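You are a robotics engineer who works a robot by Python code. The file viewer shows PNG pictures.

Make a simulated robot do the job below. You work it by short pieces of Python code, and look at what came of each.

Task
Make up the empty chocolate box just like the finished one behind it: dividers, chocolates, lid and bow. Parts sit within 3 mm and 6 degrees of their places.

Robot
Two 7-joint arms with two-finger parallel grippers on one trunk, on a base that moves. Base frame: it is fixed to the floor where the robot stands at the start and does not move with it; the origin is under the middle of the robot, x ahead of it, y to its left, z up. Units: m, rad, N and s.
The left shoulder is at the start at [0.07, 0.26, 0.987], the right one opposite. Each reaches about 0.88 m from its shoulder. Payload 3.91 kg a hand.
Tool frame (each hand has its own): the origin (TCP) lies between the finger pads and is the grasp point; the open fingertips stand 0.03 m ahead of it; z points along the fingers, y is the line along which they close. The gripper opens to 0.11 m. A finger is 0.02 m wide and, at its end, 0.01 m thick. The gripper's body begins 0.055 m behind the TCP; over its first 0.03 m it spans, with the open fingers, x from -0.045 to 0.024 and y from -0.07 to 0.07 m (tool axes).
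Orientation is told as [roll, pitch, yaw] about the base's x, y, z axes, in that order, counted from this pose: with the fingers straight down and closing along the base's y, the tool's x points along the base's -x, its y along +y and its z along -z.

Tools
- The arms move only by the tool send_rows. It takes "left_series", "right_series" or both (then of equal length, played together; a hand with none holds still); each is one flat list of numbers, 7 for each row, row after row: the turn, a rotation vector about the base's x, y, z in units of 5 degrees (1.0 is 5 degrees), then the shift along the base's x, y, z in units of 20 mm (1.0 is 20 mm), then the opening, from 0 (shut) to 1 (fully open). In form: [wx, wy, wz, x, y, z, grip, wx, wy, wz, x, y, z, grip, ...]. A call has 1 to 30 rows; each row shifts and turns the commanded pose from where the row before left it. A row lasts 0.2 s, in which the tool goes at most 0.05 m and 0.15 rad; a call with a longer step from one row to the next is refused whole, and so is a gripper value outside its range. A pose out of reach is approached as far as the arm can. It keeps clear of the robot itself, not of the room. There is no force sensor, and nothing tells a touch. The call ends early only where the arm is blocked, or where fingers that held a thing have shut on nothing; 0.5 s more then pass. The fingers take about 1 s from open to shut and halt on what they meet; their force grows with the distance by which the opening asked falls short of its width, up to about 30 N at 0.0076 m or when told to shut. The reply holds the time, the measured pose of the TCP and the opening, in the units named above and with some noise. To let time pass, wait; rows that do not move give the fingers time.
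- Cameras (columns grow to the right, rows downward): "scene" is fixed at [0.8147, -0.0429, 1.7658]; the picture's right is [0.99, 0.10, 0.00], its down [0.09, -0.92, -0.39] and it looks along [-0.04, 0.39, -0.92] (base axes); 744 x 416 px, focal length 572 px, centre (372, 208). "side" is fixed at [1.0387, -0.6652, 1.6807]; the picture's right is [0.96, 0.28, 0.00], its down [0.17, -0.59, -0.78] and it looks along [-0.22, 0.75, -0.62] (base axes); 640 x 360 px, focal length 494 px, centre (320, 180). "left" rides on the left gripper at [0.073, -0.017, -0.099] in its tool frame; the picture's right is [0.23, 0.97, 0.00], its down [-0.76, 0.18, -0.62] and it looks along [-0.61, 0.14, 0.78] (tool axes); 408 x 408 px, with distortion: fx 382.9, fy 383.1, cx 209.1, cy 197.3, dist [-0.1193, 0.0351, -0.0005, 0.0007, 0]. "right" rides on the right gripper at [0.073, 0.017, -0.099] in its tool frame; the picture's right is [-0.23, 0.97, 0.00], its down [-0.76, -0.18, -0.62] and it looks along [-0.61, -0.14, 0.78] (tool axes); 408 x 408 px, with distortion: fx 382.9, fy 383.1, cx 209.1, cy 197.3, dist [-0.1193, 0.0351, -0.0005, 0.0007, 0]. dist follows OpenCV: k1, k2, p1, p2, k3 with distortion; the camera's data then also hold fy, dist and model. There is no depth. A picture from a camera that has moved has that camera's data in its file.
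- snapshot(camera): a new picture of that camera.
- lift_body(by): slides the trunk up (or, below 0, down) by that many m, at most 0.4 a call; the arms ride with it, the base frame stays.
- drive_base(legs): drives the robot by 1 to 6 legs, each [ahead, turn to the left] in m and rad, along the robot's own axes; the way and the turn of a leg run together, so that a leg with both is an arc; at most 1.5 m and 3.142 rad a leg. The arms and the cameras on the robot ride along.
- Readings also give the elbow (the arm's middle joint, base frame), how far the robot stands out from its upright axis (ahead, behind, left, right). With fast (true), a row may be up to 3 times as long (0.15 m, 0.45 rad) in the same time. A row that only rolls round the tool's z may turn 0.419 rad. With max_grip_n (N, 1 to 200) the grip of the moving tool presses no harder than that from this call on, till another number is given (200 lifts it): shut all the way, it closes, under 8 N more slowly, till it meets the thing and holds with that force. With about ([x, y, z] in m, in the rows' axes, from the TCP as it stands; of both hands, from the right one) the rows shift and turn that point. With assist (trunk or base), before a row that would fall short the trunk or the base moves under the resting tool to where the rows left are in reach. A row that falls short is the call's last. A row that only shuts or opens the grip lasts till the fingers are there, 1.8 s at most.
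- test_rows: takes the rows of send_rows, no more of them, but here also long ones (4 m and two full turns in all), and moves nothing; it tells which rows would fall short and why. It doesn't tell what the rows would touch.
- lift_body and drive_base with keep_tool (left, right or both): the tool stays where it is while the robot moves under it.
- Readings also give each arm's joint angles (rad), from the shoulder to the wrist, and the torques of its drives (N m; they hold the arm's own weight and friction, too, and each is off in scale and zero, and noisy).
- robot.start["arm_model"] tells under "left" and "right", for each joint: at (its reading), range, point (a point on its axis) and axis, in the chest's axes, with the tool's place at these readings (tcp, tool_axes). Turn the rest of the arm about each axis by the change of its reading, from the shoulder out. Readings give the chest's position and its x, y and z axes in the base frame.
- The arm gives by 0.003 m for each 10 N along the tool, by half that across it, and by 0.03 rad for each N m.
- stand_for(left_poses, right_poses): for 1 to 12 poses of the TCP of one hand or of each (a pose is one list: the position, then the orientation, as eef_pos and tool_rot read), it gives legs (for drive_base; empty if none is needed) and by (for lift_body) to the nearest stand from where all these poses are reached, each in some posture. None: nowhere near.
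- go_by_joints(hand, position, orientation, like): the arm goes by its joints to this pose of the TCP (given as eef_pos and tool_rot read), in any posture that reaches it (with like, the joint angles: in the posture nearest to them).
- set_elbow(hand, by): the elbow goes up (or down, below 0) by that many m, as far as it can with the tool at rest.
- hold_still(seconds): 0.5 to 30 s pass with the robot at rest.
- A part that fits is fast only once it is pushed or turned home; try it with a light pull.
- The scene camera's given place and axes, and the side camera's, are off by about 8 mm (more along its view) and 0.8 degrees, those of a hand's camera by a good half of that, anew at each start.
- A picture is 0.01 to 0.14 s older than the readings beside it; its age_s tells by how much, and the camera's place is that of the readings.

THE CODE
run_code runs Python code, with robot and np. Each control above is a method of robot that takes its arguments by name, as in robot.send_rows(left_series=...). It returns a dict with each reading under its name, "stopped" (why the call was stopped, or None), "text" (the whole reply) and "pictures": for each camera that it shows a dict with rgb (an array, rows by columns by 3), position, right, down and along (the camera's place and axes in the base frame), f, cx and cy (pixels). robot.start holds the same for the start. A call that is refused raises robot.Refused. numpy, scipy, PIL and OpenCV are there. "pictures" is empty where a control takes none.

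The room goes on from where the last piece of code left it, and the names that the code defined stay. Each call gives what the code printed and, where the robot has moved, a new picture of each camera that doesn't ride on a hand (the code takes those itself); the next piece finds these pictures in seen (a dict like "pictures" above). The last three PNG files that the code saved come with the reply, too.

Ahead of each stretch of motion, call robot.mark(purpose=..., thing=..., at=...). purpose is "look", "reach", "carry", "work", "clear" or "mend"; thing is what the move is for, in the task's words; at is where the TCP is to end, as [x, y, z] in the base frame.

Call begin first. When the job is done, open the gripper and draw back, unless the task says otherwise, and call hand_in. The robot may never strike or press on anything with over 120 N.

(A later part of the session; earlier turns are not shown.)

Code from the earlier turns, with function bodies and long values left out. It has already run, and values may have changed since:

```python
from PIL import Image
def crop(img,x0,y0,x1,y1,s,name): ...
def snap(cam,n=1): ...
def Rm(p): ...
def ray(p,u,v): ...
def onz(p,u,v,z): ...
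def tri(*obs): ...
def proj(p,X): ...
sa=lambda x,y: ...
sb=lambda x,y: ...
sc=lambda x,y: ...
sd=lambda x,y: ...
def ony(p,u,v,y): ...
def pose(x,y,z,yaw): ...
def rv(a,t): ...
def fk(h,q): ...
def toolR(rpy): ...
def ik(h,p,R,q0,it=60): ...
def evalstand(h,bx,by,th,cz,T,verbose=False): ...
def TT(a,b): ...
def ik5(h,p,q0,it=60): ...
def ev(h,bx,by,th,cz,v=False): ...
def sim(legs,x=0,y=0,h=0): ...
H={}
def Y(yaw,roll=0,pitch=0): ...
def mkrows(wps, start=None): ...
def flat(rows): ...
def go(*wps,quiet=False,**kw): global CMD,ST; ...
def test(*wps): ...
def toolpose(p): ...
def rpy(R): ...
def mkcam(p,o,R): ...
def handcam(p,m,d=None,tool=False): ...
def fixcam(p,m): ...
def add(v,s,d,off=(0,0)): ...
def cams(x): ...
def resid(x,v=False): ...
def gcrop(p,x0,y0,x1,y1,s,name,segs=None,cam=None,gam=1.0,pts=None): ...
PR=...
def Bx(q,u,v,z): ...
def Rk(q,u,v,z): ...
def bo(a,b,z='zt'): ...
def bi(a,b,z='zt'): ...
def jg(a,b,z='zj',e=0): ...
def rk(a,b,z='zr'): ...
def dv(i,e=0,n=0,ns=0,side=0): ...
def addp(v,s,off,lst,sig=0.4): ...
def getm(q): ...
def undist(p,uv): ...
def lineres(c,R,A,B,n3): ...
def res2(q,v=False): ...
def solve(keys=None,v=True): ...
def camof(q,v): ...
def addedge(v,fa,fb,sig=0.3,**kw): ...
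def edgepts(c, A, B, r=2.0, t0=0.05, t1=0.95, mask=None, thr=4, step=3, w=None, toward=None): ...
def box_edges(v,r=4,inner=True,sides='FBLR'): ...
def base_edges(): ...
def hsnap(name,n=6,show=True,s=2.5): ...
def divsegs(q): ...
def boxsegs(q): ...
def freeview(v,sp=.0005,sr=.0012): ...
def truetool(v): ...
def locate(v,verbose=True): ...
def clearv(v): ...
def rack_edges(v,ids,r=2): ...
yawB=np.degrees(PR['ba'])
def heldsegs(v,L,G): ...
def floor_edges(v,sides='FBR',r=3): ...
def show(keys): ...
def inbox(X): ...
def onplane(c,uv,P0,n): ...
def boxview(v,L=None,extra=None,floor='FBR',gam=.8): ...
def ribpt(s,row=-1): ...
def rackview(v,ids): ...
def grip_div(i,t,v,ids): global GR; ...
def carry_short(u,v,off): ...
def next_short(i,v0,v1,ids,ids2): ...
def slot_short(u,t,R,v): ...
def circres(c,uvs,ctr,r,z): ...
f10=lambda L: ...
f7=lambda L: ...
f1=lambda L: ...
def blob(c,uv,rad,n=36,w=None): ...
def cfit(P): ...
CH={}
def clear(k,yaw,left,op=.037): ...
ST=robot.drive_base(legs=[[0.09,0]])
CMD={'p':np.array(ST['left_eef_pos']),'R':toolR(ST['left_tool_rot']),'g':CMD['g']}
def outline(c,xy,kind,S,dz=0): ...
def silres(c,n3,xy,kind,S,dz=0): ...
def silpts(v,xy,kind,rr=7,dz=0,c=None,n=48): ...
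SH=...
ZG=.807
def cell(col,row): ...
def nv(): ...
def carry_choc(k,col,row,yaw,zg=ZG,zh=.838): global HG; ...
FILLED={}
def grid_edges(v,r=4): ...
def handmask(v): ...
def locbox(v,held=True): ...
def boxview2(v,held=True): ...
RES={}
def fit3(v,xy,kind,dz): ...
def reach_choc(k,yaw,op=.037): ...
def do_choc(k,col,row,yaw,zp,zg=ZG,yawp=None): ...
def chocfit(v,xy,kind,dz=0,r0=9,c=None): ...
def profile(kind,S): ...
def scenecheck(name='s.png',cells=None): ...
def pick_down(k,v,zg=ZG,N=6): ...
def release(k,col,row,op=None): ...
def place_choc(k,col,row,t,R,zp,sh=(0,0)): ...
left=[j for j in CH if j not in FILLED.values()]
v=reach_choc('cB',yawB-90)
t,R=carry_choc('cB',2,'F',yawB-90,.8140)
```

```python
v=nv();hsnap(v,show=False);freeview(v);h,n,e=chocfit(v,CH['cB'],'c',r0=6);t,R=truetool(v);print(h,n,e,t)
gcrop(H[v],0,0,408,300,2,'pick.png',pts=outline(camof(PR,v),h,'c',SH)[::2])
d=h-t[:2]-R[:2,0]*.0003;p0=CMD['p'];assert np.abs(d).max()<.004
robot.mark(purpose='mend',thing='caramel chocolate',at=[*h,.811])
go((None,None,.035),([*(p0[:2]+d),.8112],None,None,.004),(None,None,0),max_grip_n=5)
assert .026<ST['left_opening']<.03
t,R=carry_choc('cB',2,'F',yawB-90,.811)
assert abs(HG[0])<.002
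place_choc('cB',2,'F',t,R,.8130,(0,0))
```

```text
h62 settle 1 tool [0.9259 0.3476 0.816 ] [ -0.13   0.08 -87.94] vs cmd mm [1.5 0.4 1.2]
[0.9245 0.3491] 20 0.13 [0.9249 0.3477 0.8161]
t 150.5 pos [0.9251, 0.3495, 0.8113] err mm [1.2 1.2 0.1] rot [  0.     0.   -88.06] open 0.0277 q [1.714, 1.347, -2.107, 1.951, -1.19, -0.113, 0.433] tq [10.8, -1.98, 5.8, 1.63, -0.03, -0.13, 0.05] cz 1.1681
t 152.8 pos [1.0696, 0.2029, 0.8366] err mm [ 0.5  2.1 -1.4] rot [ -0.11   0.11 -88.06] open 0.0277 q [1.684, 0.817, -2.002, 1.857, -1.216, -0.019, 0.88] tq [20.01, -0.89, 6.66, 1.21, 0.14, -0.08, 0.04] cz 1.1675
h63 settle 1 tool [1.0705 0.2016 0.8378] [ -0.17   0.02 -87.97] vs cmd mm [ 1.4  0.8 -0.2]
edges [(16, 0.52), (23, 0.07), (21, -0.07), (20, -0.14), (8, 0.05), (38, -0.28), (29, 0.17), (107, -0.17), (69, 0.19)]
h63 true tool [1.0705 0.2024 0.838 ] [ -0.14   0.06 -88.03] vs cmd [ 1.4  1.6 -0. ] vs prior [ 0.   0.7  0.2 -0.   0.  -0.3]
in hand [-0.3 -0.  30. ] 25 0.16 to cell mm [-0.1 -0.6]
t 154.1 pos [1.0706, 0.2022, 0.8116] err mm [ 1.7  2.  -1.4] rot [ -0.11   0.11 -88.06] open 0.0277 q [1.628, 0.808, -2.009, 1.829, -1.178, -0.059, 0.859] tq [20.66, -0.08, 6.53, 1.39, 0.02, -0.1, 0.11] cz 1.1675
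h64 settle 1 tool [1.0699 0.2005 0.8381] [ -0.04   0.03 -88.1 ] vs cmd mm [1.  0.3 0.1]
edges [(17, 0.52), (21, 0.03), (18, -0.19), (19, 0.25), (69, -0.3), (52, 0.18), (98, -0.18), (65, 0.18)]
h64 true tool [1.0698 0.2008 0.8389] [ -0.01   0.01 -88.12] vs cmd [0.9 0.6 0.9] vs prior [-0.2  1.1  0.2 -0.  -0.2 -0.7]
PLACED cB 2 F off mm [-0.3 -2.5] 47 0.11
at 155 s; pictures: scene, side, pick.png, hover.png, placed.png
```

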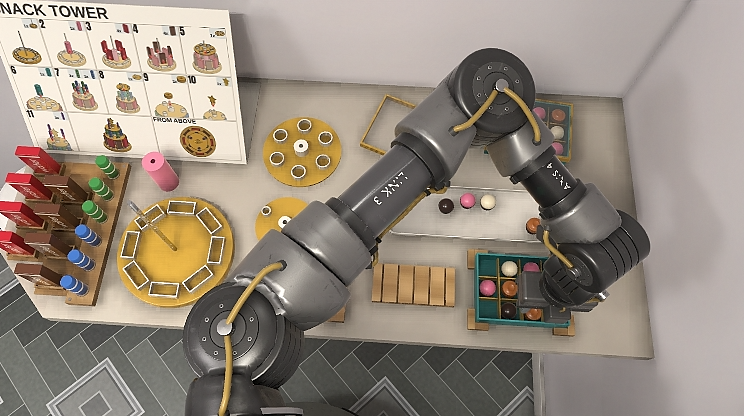

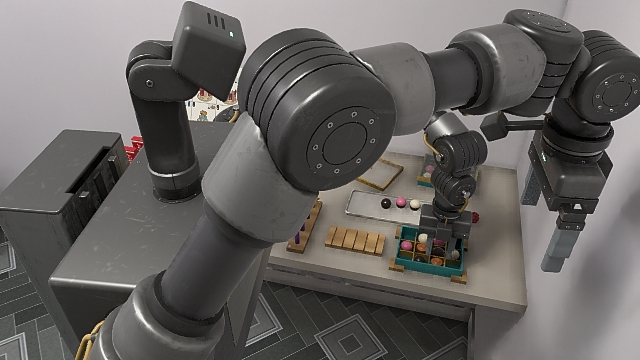

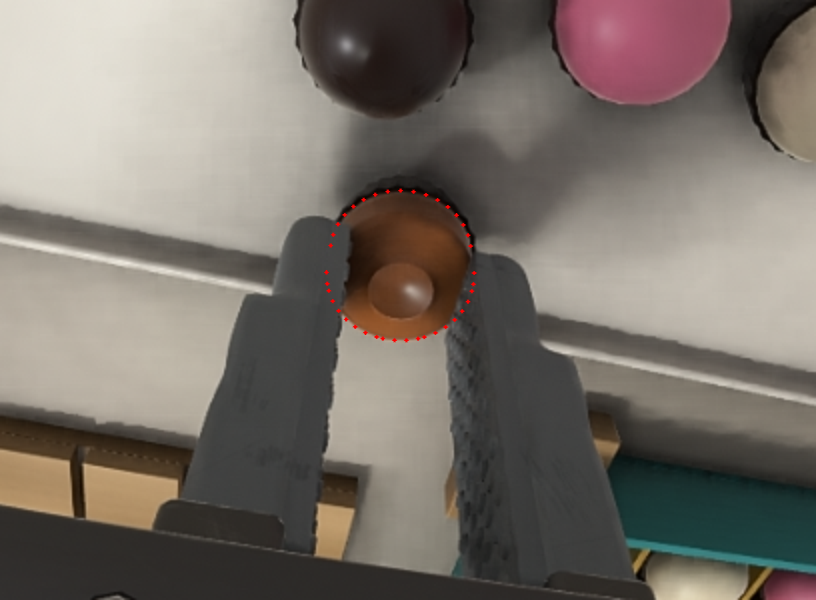

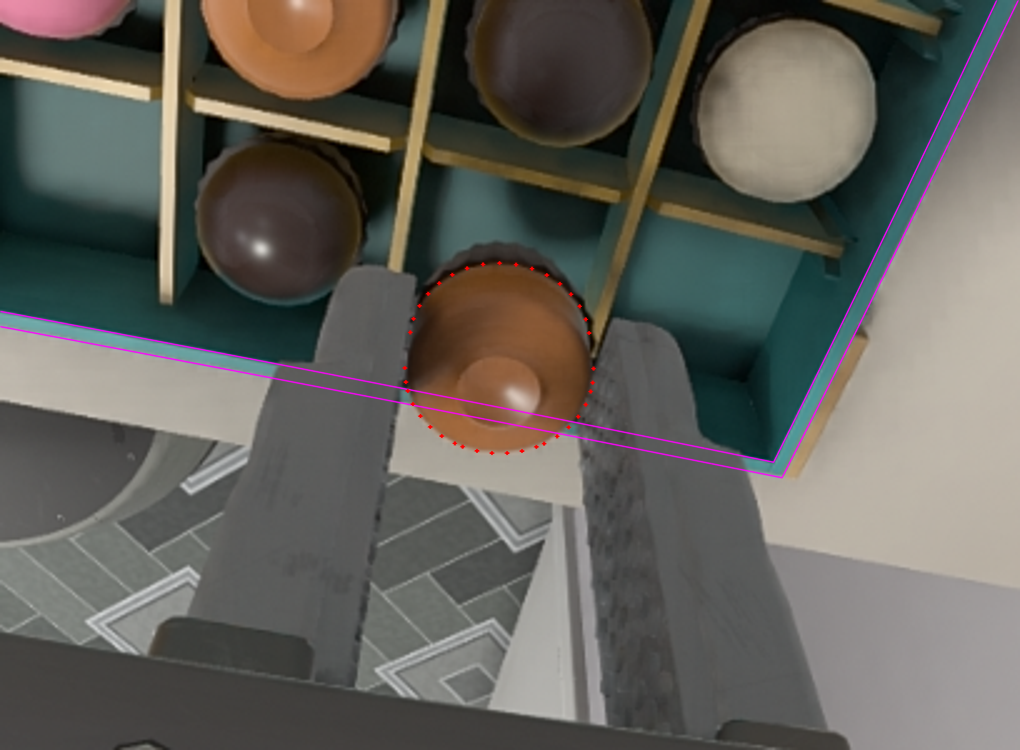

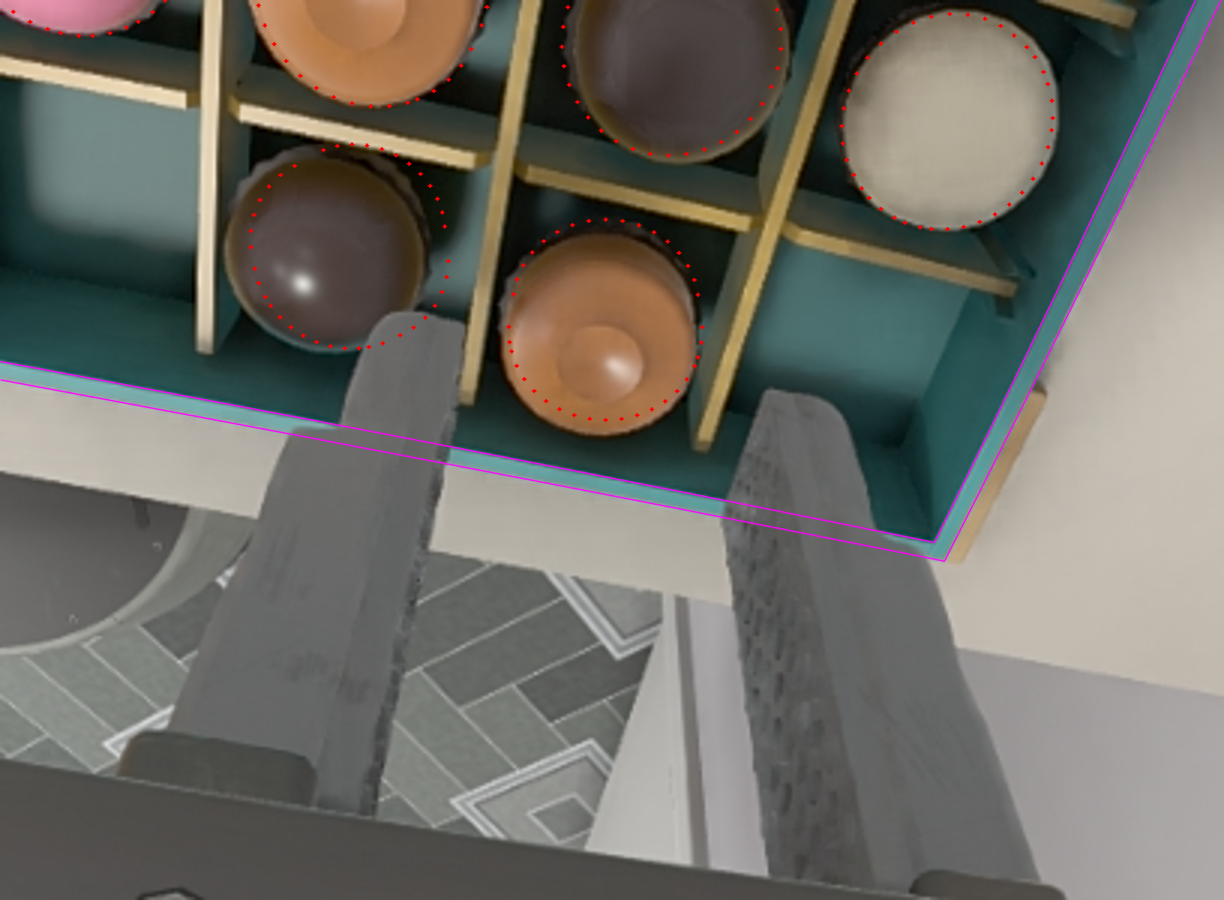

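```python
print(chocfit('h64',cell(1,'F')+[-.003,0],'d',-.002,r0=5)[0]-cell(1,'F'))
k='cB';cl=(2,'F');t,R=truetool('h64');h=cell(*cl)+RES[cl]/1000;p0=CMD['p'];a=p0[:2]+h-t[:2]+[-.0004,-.0012];z=p0[2]+.8127-t[2]+.0007
robot.mark(purpose='mend',thing='caramel chocolate',at=[*cell(*cl),.813])
go(([*a,.825],None,.032,.013),([*a,z],None,None,.007),(None,None,0),max_grip_n=3)
v=nv();t,R=boxview2(v);h,n,e=chocfit(v,h,'c',-.002,r0=5);print((h-cell(*cl))*1000,n,e);i1=gcrop(H[v],20,40,320,240,3,None,gam=.8,pts=outline(camof(PR,v),cell(*cl),'c',SH,-.002)[::2])
assert ST['left_opening']>.024
d=cell(*cl)-h
go((CMD['p']+[d[0],d[1]+.0003,0],None,None,.0012))
v=nv();t,R=boxview2(v);h,n,e=chocfit(v,cell(*cl),'c',-.002,r0=6);print((h-cell(*cl))*1000,n,e)
Image.fromarray(np.hstack([i1,gcrop(H[v],20,40,320,240,3,None,gam=.8,pts=outline(camof(PR,v),cell(*cl),'c',SH,-.002)[::2])])).save('a.png')
```

```text
[-0.0027 -0.0007]
t 157.7 pos [1.0695, 0.1979, 0.812] err mm [ 0.9  0.7 -0.5] rot [ -0.11   0.   -88.06] open 0.0278 q [1.634, 0.801, -2.018, 1.834, -1.171, -0.058, 0.869] tq [20.24, -0.25, 6.06, 1.19, -0.04, 0.06, 0.04] cz 1.1667
h65 settle 1 tool [1.0696 0.1985 0.8132] [ -0.09  -0.15 -88.04] vs cmd mm [1.  1.2 0.7]
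edges [(4, 0.49), (24, 0.01), (19, -0.19), (53, -0.36), (36, 0.24), (73, -0.23), (60, 0.28)]
h65 true tool [1.0697 0.1981 0.8128] [ -0.08  -0.1  -88.1 ] vs cmd [1.  0.9 0.4] vs prior [-0.3  0.5 -0.3 -0.3 -0.5 -0.9]
[-0.4065 -2.3592] 27 0.2
t 158.6 pos [1.0713, 0.1996, 0.8119] err mm [ 2.3 -0.3 -0.6] rot [ -0.11   0.   -88.06] open 0.0278 q [1.634, 0.806, -2.018, 1.829, -1.169, -0.056, 0.86] tq [20.61, -0.23, 5.84, 1.48, 0.1, -0.11, 0.03] cz 1.1666
h66 settle 1 tool [1.0716 0.2011 0.8119] [ -0.18  -0.14 -88.01] vs cmd mm [ 2.6  1.2 -0.5]
edges [(4, 0.54), (24, 0.03), (22, -0.07), (54, -0.33), (46, 0.2), (77, -0.23), (62, 0.26)]
h66 true tool [1.0701 0.2005 0.8128] [ -0.13  -0.09 -88.07] vs cmd [1.1 0.6 0.3] vs prior [-1.8  0.8  0.4 -0.3 -0.3 -0.6]
[-0.0291  0.125 ] 28 0.21
at 159 s; pictures: scene, side, a.png
```

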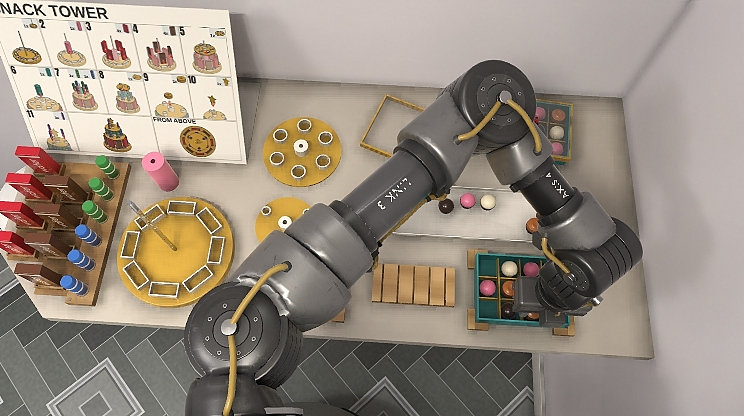

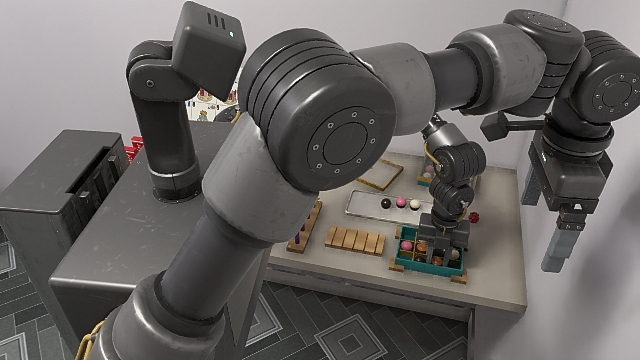

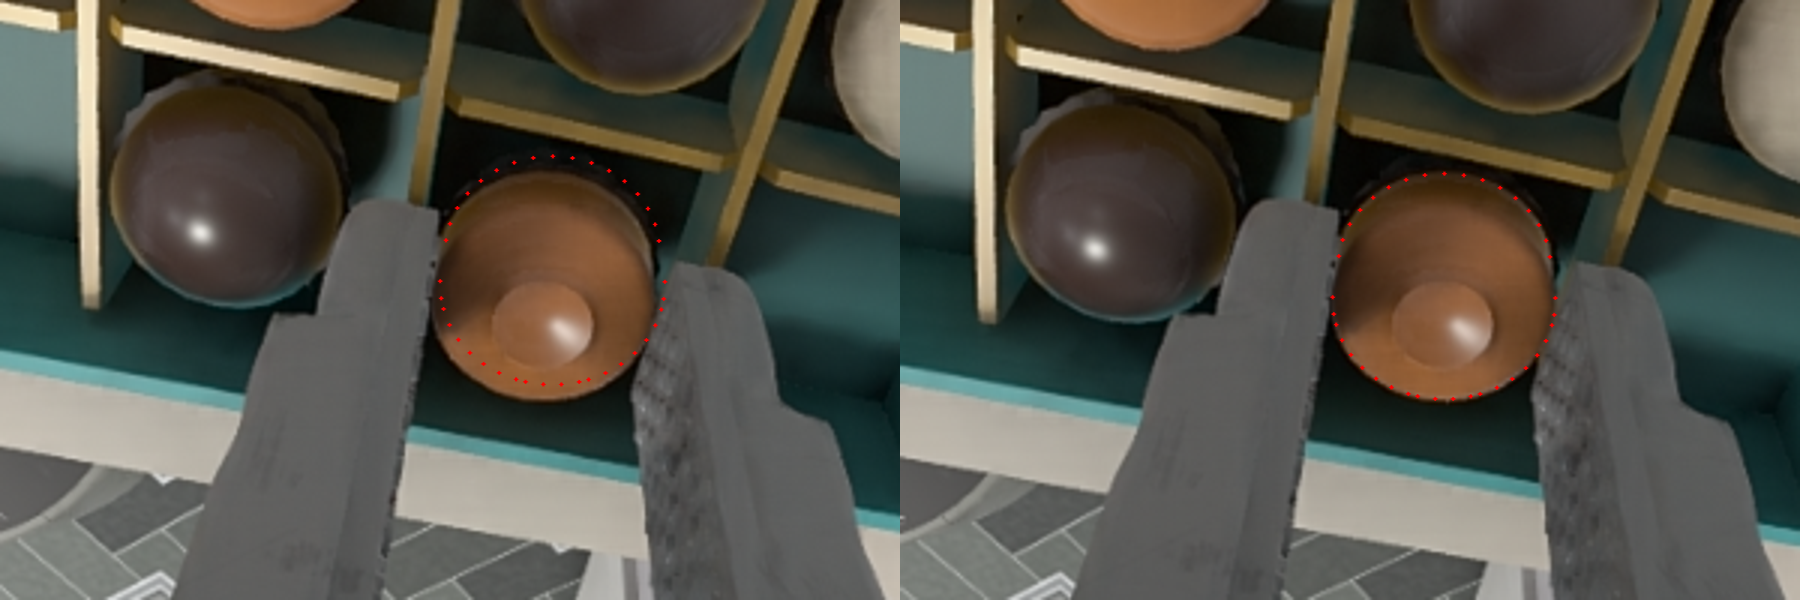

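```python
p0=CMD['p'];m=(cell(1,'F')+cell(2,'F'))/2;a=p0[:2]+m-t[:2]
robot.mark(purpose='mend',thing='dark chocolate',at=[*m,.813])
go((None,None,.031),(p0+[0,0,.007],None,None,.01),(p0+[0,0,.016],None,None,.01),([*a,.83],None,.078,.005))
v=nv();t,R=boxview2(v,False)
for cl in((1,'F'),(2,'F')): print(cl,(chocfit(v,cell(*cl)+([-.003,0] if cl[0]==1 else 0),FILLED[cl][0],-.002,r0=5)[0]-cell(*cl))*1000)
def allpts(v): return np.vstack([outline(camof(PR,v),cell(*c),j[0],SH,-.002)[::2] for c,j in FILLED.items()])
gcrop(H[v],0,0,408,260,2.5,'a.png',gam=.7,pts=allpts(v))
assert ST['left_opening']>.076
p0=CMD['p'];a=p0[:2]+m-t[:2]+[0,-.0007];z=p0[2]+.8131-t[2]+.0004
go(([*a,z],None,None,.007),(None,None,.072),(None,None,.0662))
v=nv();t,R=boxview2(v,False)
for cl in((1,'F'),(2,'F')): print(cl,(chocfit(v,cell(*cl),FILLED[cl][0],-.002,r0=6)[0]-cell(*cl))*1000)
gcrop(H[v],0,0,408,260,3,'b.png',gam=.7,pts=allpts(v));
```

```text
t 160.4 pos [1.051, 0.2018, 0.8297] err mm [ 0.8  1.6 -0.3] rot [  0.    -0.06 -88.12] open 0.0785 q [1.667, 0.853, -2.002, 1.925, -1.21, -0.063, 0.906] tq [19.5, -1.26, 6.29, 1.25, 0.0, 0.01, 0.08] cz 1.1667
h67 settle 1 tool [1.0525 0.2009 0.8289] [  0.19  -0.08 -88.04] vs cmd mm [ 2.3  0.7 -1.1]
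edges [(25, 0.55), (21, 0.1), (19, -0.11), (19, 0.17), (85, -0.33), (63, 0.18), (35, -0.15), (28, 0.16)]
h67 true tool [1.0514 0.2015 0.8304] [  0.1   -0.08 -88.12] vs cmd [1.2 1.3 0.4] vs prior [-0.7  0.8  0.6 -0.2 -0.1 -0.6]
(1, 'F') [-3.0635 -0.5118]
(2, 'F') [0.0381 0.4344]
t 162.3 pos [1.0504, 0.2, 0.8132] err mm [0.3 1.1 0.1] rot [ -0.11  -0.17 -88.18] open 0.0657 q [1.628, 0.845, -2.005, 1.902, -1.185, -0.086, 0.892] tq [18.62, 0.28, 5.75, 1.01, 0.26, -0.1, 0.04] cz 1.1667
h68 settle 1 tool [1.0519 0.1999 0.8135] [ -0.12  -0.16 -88.06] vs cmd mm [1.8 1.  0.4]
edges [(27, 0.33), (22, 0.02), (70, -0.31), (54, 0.23), (26, -0.14), (23, 0.15)]
h68 true tool [1.0511 0.2001 0.8144] [ -0.11  -0.18 -88.14] vs cmd [1.  1.2 1.3] vs prior [-0.4  0.8  0.6 -0.2 -0.2 -0.4]
(1, 'F') [ 0.0149 -0.4687]
(2, 'F') [-0.312   0.4659]
at 162 s; pictures: scene, side, a.png, b.png
```

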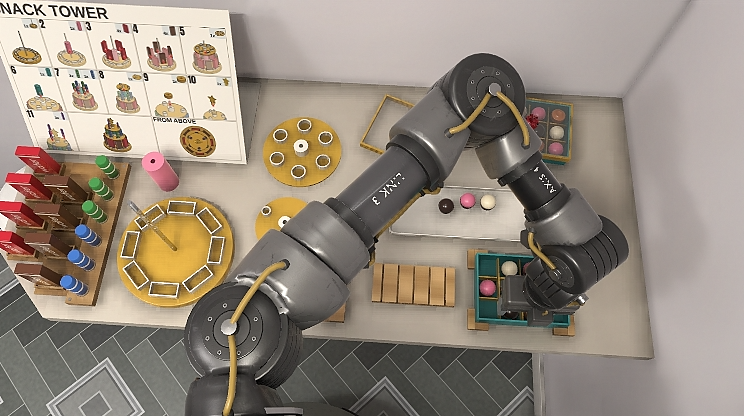

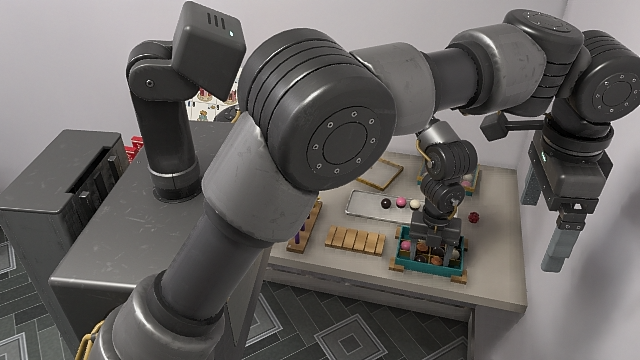

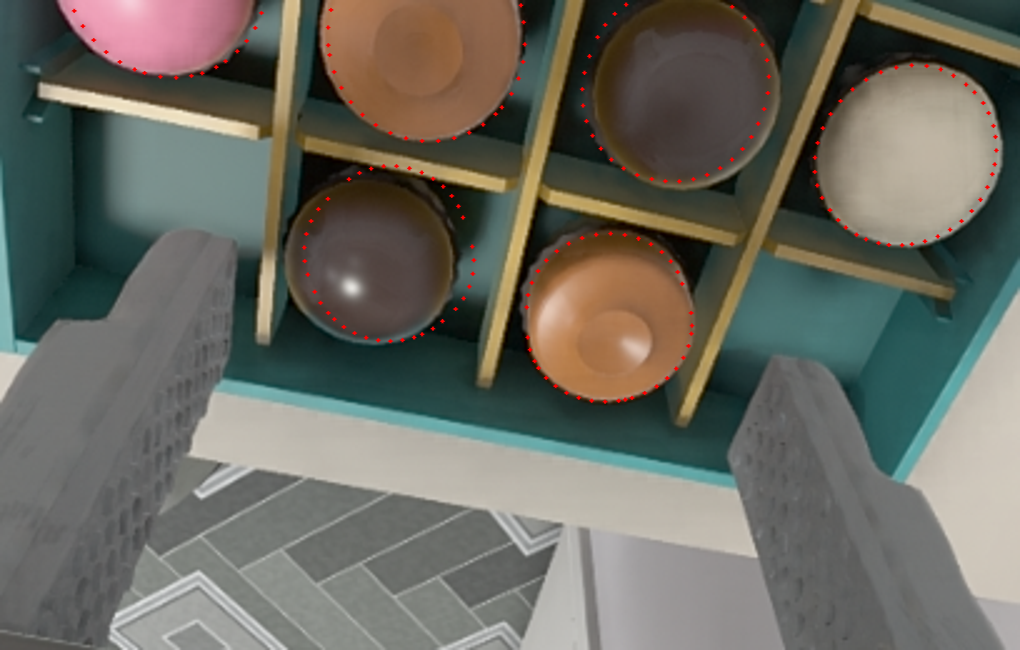

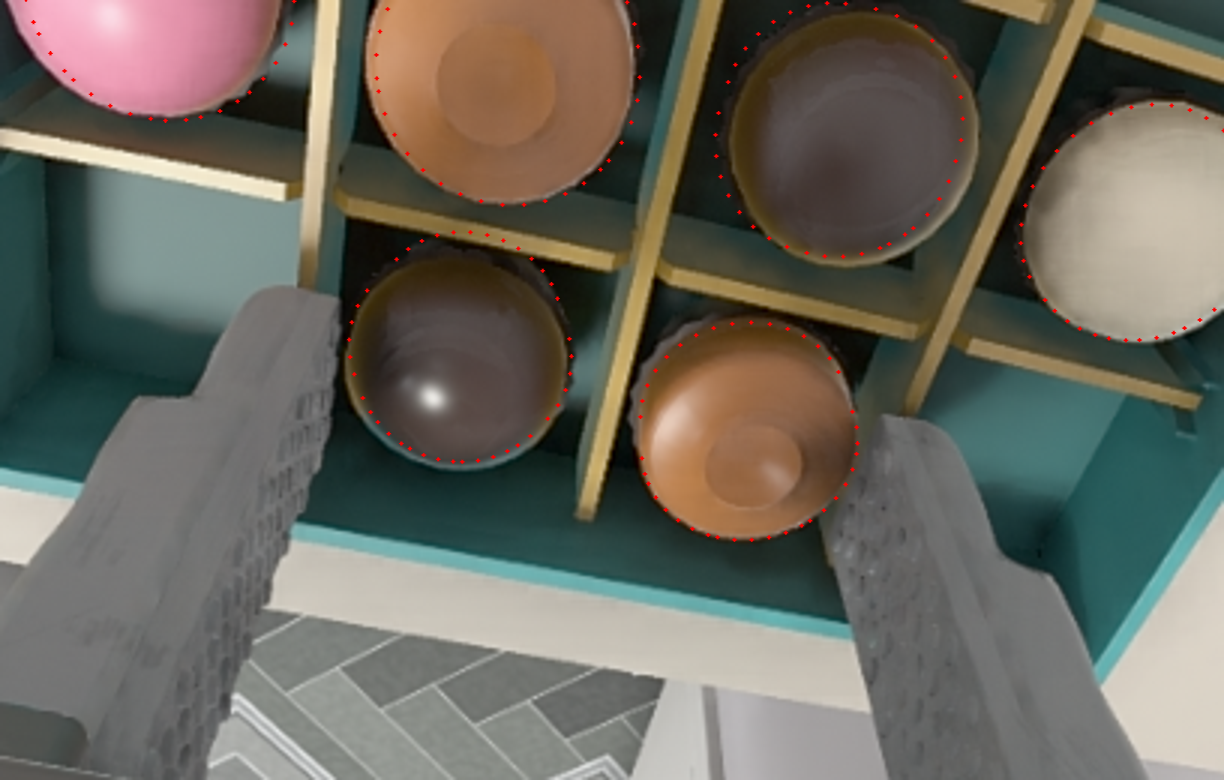

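```python
p0=CMD['p'];robot.mark(purpose='clear',thing='dark chocolate',at=[*p0[:2],.838])
go((None,None,.071),([*p0[:2],.838],None,None,.013),quiet=True)
OFF=np.array([-.0012,-.0009,.0003])
def pick_down(k,v,zg=ZG,N=5):
    t,R=truetool(v);xy,n,e=chocfit(v,CH[k],k[0]);print(k,'seen',xy,n,e,'shift',((xy-CH[k])*1000).round(1))
    assert np.linalg.norm(xy-CH[k])<.005 and n>20 and e<.5
    d=xy-t[:2]-R[:2,0]*.0007;p0=CMD['p'];CH[k]=xy
    go(([*(p0[:2]+d),p0[2]-.008],None,None,.01),([*(p0[:2]+d),zg+OFF[2]],None,None,.008),(None,None,0),max_grip_n=N)
    assert .026<ST['left_opening']<.031
    return ST['left_eef_pos'][2]
v=reach_choc('cC',yawB-90);zz=pick_down('cC',v,.8105);t,R=carry_choc('cC',3,'B',yawB-90,(.8105+zz)/2)
```

```text
h69 settle 3 tool [1.0759 0.3629 0.8315] [  0.02  -0.14 -88.28] vs cmd mm [ 2.5  1.3 -0.5]
cC seen [1.075  0.3631] 48 0.11 shift [0.4 0.7]
t 167.4 pos [1.0738, 0.363, 0.8109] err mm [0.7 1.5 0.1] rot [  0.    -0.17 -88.29] open 0.0276 q [1.644, 0.965, -2.073, 1.424, -1.138, 0.106, 0.326] tq [20.15, -1.02, 5.43, 0.37, -0.04, -0.04, 0.03] cz 1.1684
t 169.3 pos [1.1049, 0.2798, 0.8368] err mm [ 0.4  2.  -1.2] rot [  0.    -0.17 -88.29] open 0.0276 q [1.684, 0.848, -2.021, 1.56, -1.206, 0.082, 0.565] tq [21.79, -0.47, 6.42, -0.12, 0.06, 0.02, -0.02] cz 1.1677
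h70 settle 1 tool [1.1053 0.2797 0.8367] [ -0.05  -0.04 -88.26] vs cmd mm [ 0.8  1.8 -1.3]
edges [(14, 0.27), (10, -0.09), (62, 0.02), (37, -0.06), (34, 0.08)]
h70 true tool [1.1053 0.2795 0.8381] [ -0.05  -0.12 -88.29] vs cmd [0.9 1.7 0.1] vs prior [-0.2  0.4  0.8 -0.2  0.4 -0.3]
in hand [ 1.6  0.  30. ] 27 0.05 to cell mm [ 0.4 -2.4]
at 169 s; pictures: scene, side, pick.png, hover.png
```

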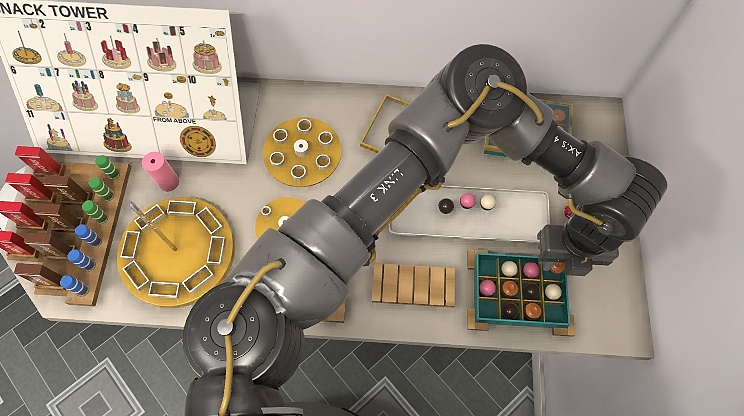

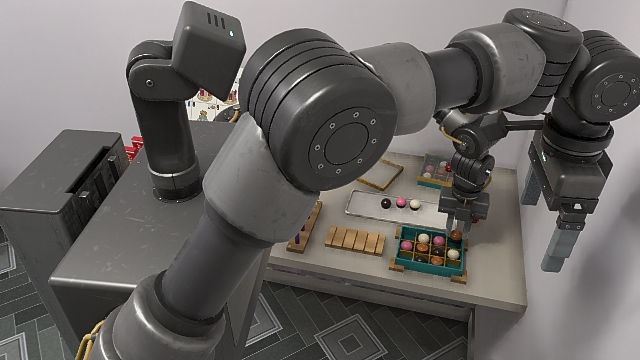

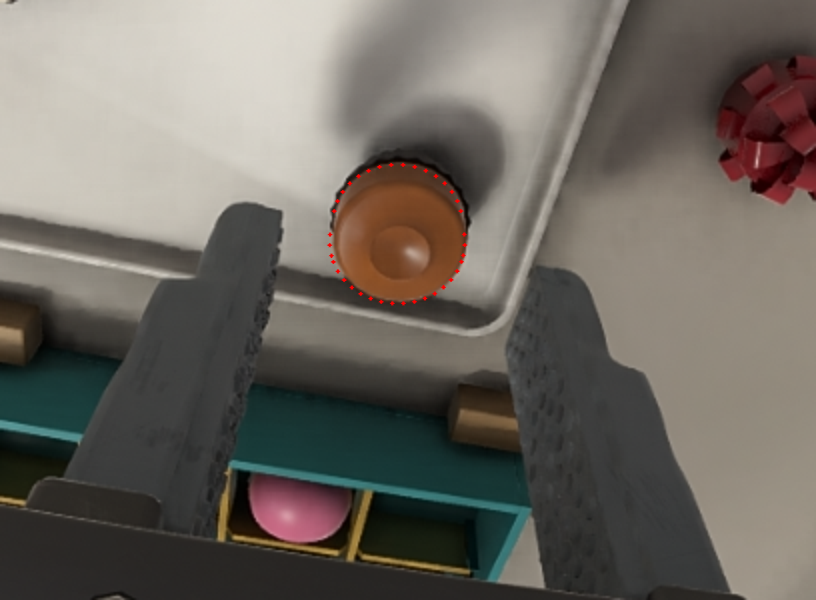

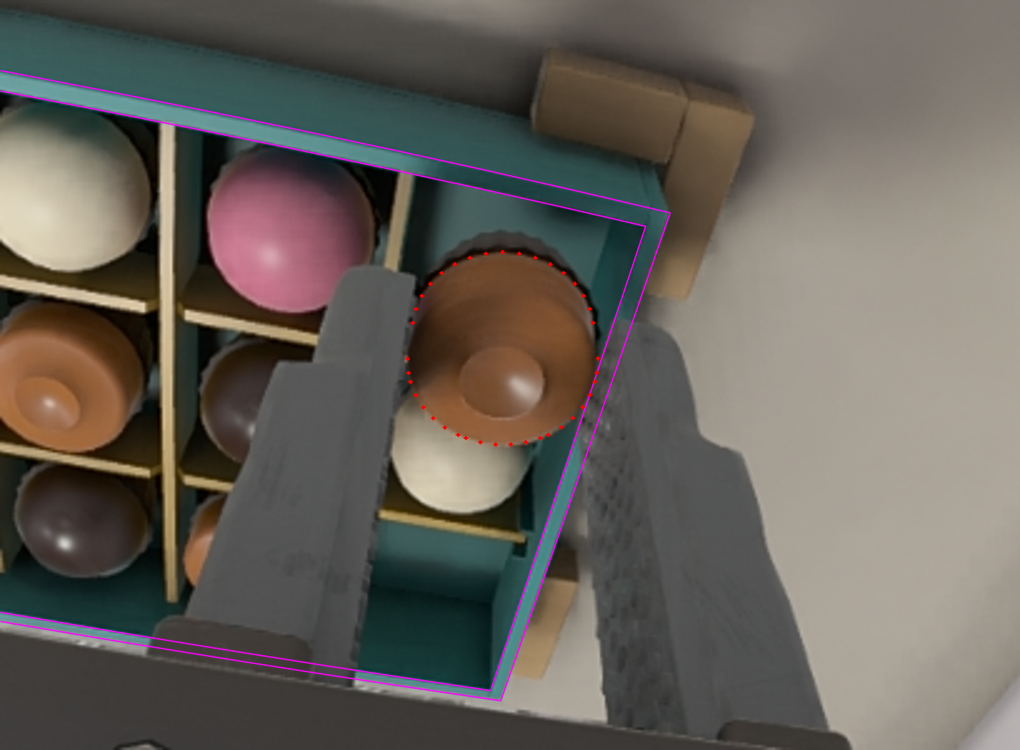

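```python
place_choc('cC',3,'B',t,R,.8228,(-.0005,-.0008))
```

```text
t 170.2 pos [1.1064, 0.2765, 0.8233] err mm [2.  1.8 0.6] rot [  0.    -0.17 -88.29] open 0.0276 q [1.665, 0.833, -2.047, 1.552, -1.164, 0.073, 0.576] tq [21.38, -1.53, 6.22, 0.19, 0.12, -0.09, 0.09] cz 1.1682
h71 settle 1 tool [1.1055 0.2742 0.8379] [ -0.11  -0.16 -88.25] vs cmd mm [ 1.1 -0.5 -0.1]
edges [(18, 0.26), (41, -0.18), (23, 0.09), (78, 0.03), (52, 0.01), (60, -0.01)]
h71 true tool [1.1057 0.2756 0.8385] [ -0.11  -0.18 -88.28] vs cmd [1.3 1.  0.5] vs prior [-0.1  1.2  0.5 -0.3 -0.1 -0.1]
PLACED cC 3 B off mm [ 0.5 -1.9] 33 0.07
at 171 s; pictures: scene, side, placed.png
```

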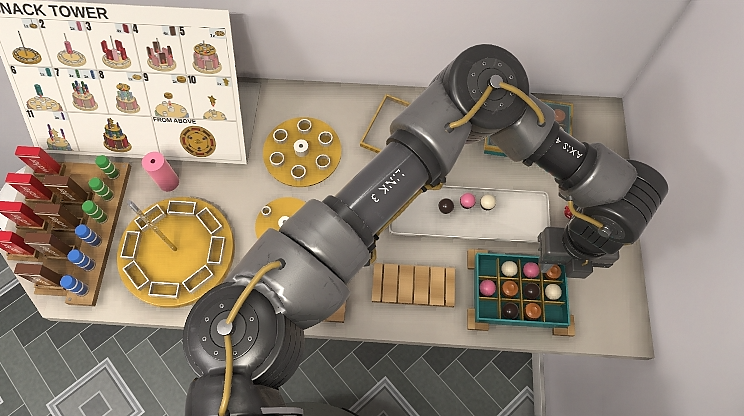

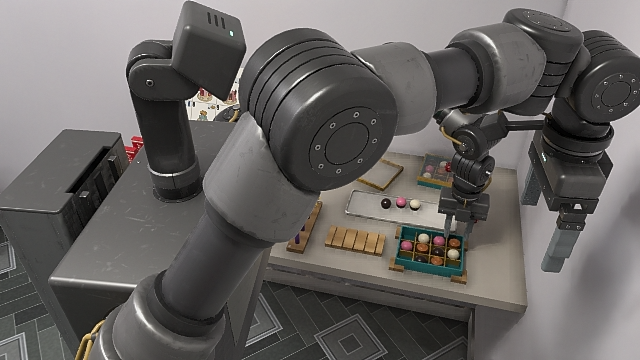

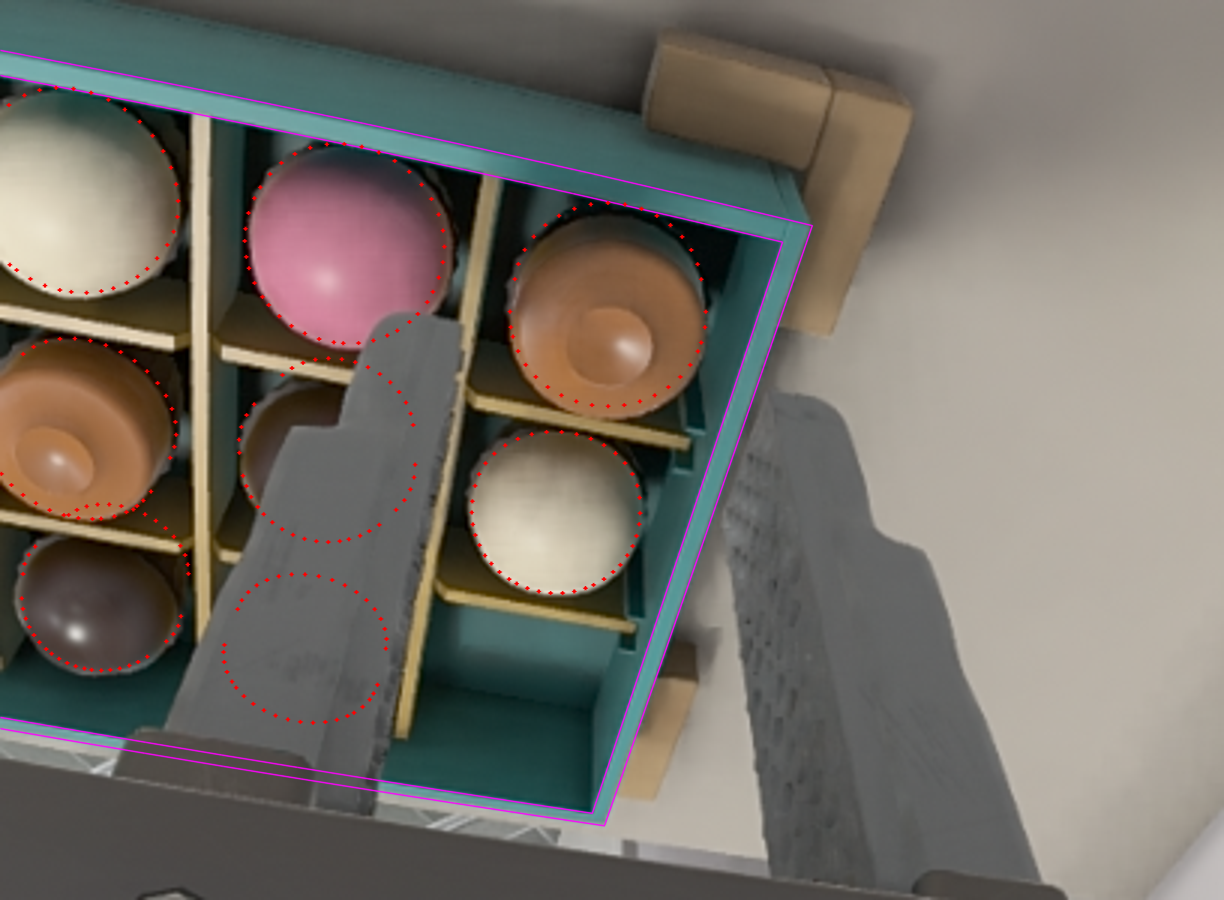

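```python
for k in('dC','pA','wA'): print(k,chocfit('h61',CH[k],k[0]),CH[k])
left=[j for j in CH if j not in FILLED.values()];print([(k,clear(k,yawB,left)) for k in left])
assert clear('pA',yawB,left)>.004
OFF=np.array([-.0014,-.0005,.0003])
v=reach_choc('pA',yawB);zz=pick_down('pA',v,.8105);t,R=carry_choc('pA',3,'F',yawB,(.8105+zz)/2)
assert abs(HG[0])<.0025
place_choc('pA',3,'F',t,R,.8228,(-.0008,0))
```

```text
dC (array([0.9124, 0.3886]), 27, 0.27) [0.91   0.3875]
pA (array([0.9517, 0.4029]), 25, 0.1) [0.9506 0.4012]
wA (array([0.9896, 0.4036]), 16, 0.08) [0.9885 0.402 ]
[('dC', np.float64(0.017156522630295074)), ('pA', np.float64(0.017156522630295074)), ('wA', np.float64(0.018785250079551223))]
h72 settle 1 tool [0.9524 0.4012 0.8332] [ 0.16 -0.09  1.77] vs cmd mm [3.2 0.5 1.2]
pA seen [0.9514 0.4024] 48 0.08 shift [0.8 1.2]
t 176.4 pos [0.951, 0.4019, 0.8121] err mm [ 1.1 -0.1  1.3] rot [-0.17  0.    1.83] open 0.0273 q [1.588, 1.321, -1.941, 1.696, -1.22, -0.038, 1.796] tq [12.63, -0.71, 5.84, 1.01, -0.04, 0.1, 0.08] cz 1.1684
t 179.1 pos [1.1079, 0.204, 0.8378] err mm [ 1.1  1.7 -0.2] rot [-0.17  0.    1.83] open 0.0273 q [1.655, 0.754, -1.948, 1.698, -1.246, 0.021, 2.363] tq [22.08, -0.49, 6.73, 0.86, 0.17, -0.07, 0.07] cz 1.1654
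h73 settle 1 tool [1.1081 0.2036 0.838 ] [-0.02 -0.01  1.89] vs cmd mm [1.3 1.3 0. ]
edges [(22, 0.45), (33, -0.23), (39, 0.3), (17, 0.12), (18, -0.18), (32, -0.32), (19, 0.19)]
h73 true tool [1.1085 0.2041 0.8383] [-0.08 -0.01  1.79] vs cmd [1.6 1.8 0.3] vs prior [ 0.1  0.9 -0.1  0.3 -0.2 -1.2]
in hand [ 1.4 -0.1 30. ] 25 0.04 to cell mm [ 1.2 -1.2]
t 180.0 pos [1.1075, 0.2013, 0.8222] err mm [ 0.3  0.3 -0.3] rot [0.06 0.   1.6 ] open 0.0273 q [1.621, 0.747, -1.951, 1.679, -1.223, 0.0, 2.353] tq [21.83, -0.87, 6.25, 0.85, 0.15, -0.05, 0.09] cz 1.1654
h74 settle 1 tool [1.1082 0.2029 0.8376] [-0.08  0.09  1.8 ] vs cmd mm [ 1.   1.9 -0.4]
edges [(31, -0.26), (39, 0.29), (15, 0.11), (15, -0.14), (65, -0.24), (37, 0.23)]
h74 true tool [1.1081 0.2029 0.8378] [-0.06  0.04  1.76] vs cmd [ 0.9  1.8 -0.2] vs prior [ 0.2  0.2 -0.1  0.1 -0.1 -0.5]
PLACED pA 3 F off mm [-1.   0.5] 47 0.2
at 181 s; pictures: scene, side, pick.png, hover.png, placed.png
```

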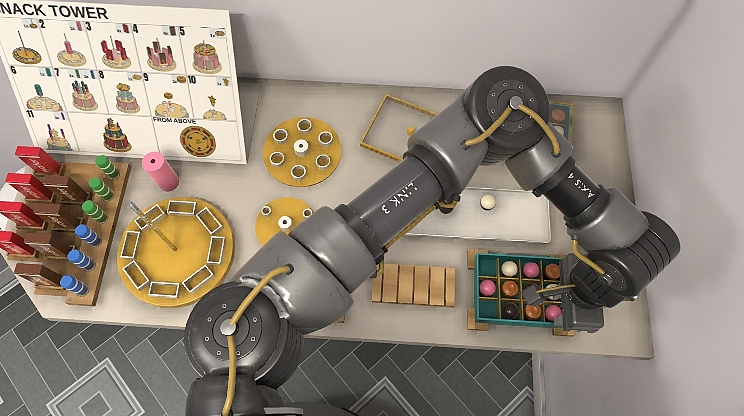

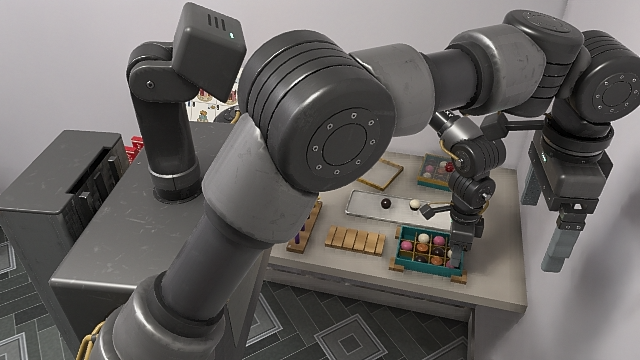

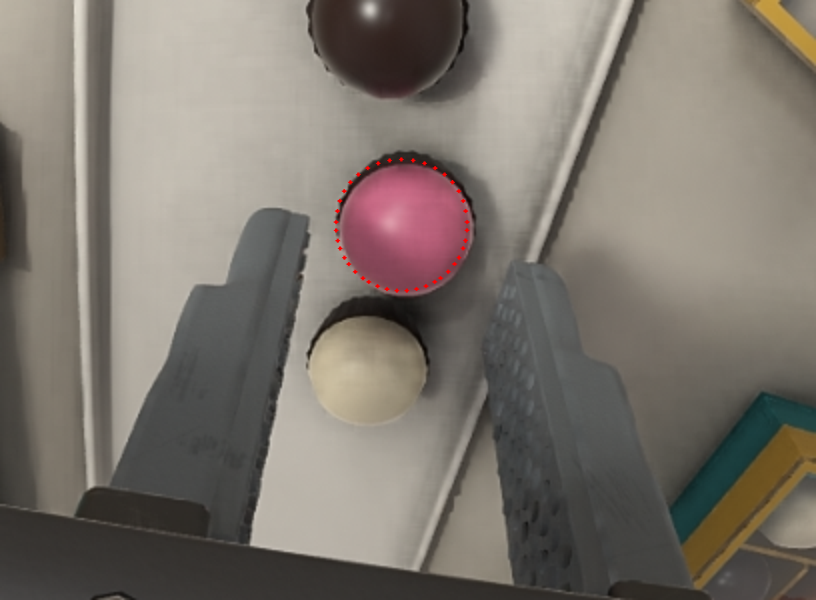

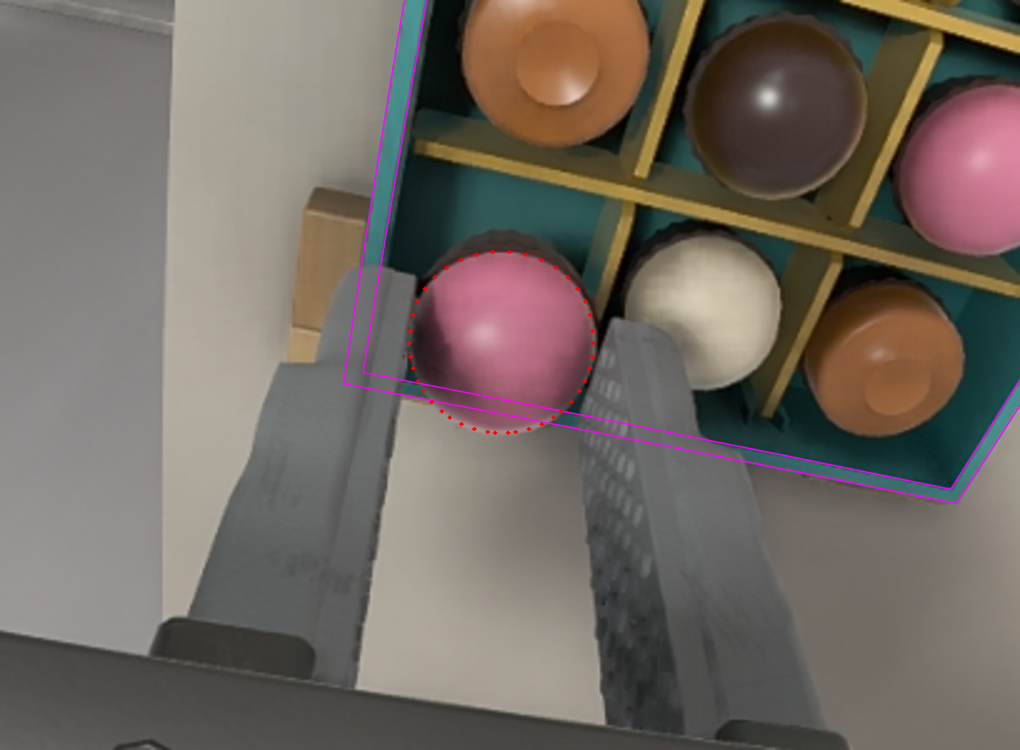

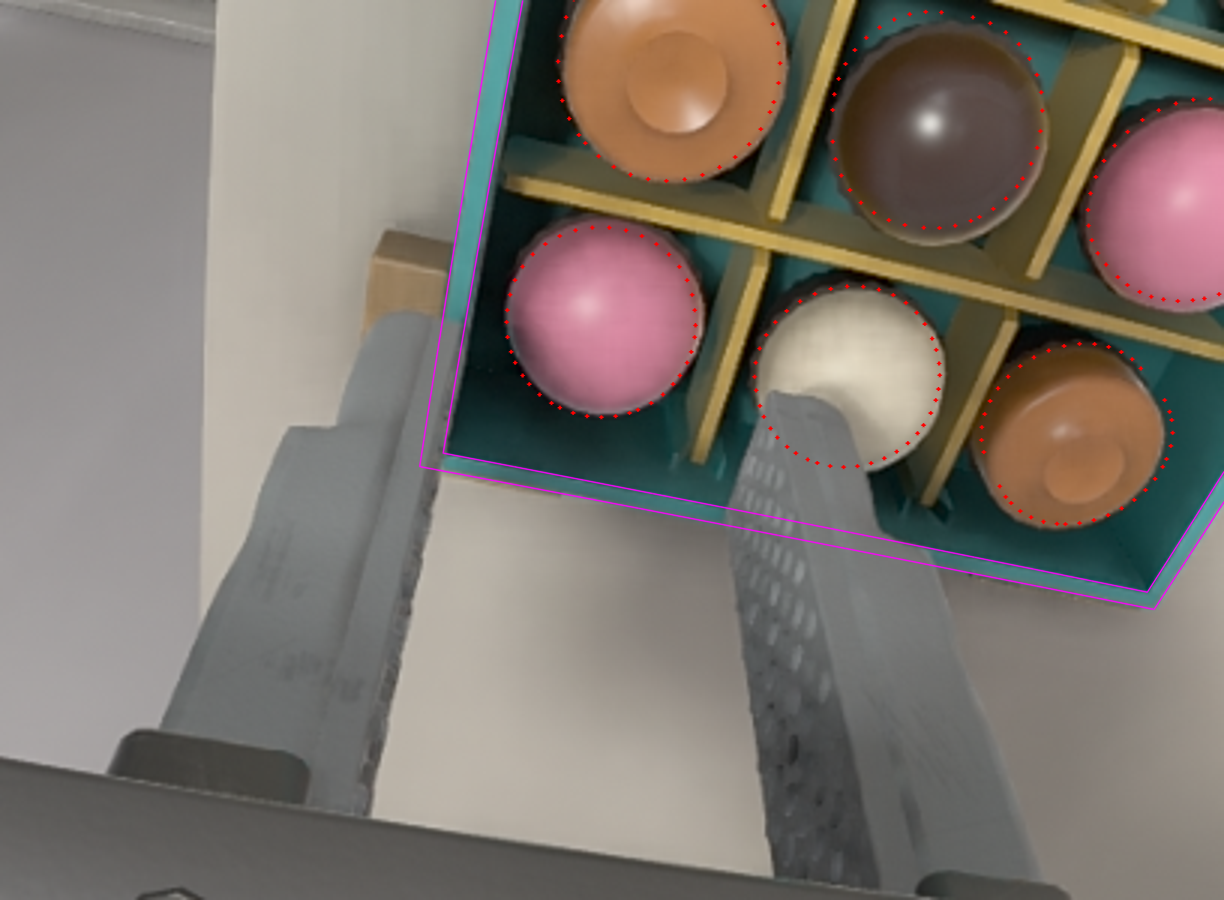

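```python
CH['wA']=np.array([.989,.4032]);CH['dC']=np.array([.911,.388])
v=reach_choc('wA',yawB);zz=pick_down('wA',v,.8103);t,R=carry_choc('wA',0,'F',yawB,(.8103+zz)/2)
assert abs(HG[0])<.0025
place_choc('wA',0,'F',t,R,.8228,(-.0002,0))
```

```text
h75 settle 1 tool [0.9887 0.404  0.8321] [-0.08  0.04  1.67] vs cmd mm [1.1 1.3 0.1]
wA seen [0.9889 0.403 ] 39 0.14 shift [-0.1 -0.2]
t 185.5 pos [0.9897, 0.4031, 0.8096] err mm [ 0.7  1.4 -1. ] rot [-0.06  0.06  1.6 ] open 0.0272 q [1.684, 1.206, -2.084, 1.593, -1.166, 0.033, 1.81] tq [15.84, -1.62, 6.14, 0.31, 0.04, 0.06, 0.02] cz 1.1653
t 187.8 pos [0.9931, 0.2002, 0.8394] err mm [0.2 1.7 1.4] rot [-0.06 -0.06  1.72] open 0.0272 q [1.679, 0.96, -1.991, 2.149, -1.255, -0.126, 2.585] tq [17.53, -0.79, 5.8, 1.39, 0.18, 0.07, 0.06] cz 1.1675
h76 settle 1 tool [0.9938 0.1983 0.8394] [-0.04 -0.01  1.8 ] vs cmd mm [ 0.9 -0.1  1.4]
edges [(19, 0.06), (45, 0.17), (30, -0.17), (4, -0.01)]
h76 true tool [0.9944 0.1989 0.8403] [-0.04 -0.04  1.75] vs cmd [1.5 0.5 2.3] vs prior [ 0.6  0.2  0.4  0.2 -0.1 -0.2]
in hand [ 1.  -0.1 30. ] 27 0.07 to cell mm [0.8 0.1]
t 188.8 pos [0.9931, 0.1985, 0.8205] err mm [-0.4 -0.  -0. ] rot [-0.06 -0.06  1.72] open 0.0272 q [1.632, 0.953, -1.998, 2.119, -1.227, -0.161, 2.559] tq [17.22, -0.69, 6.15, 1.52, 0.12, -0.08, 0.03] cz 1.1675
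h77 settle 1 tool [0.9954 0.1989 0.8383] [-0.16  0.05  1.9 ] vs cmd mm [1.9 0.4 0.3]
edges [(19, -0.4), (4, 0.04), (37, 0.24), (26, -0.19), (75, -0.01)]
h77 true tool [0.9959 0.1999 0.839 ] [-0.1  -0.01  1.81] vs cmd [2.4 1.3 1. ] vs prior [ 0.3  0.5  0.1  0.2 -0.1 -0.1]
PLACED wA 0 F off mm [1.3 1.2] 46 0.22
at 190 s; pictures: scene, side, pick.png, hover.png, placed.png
```

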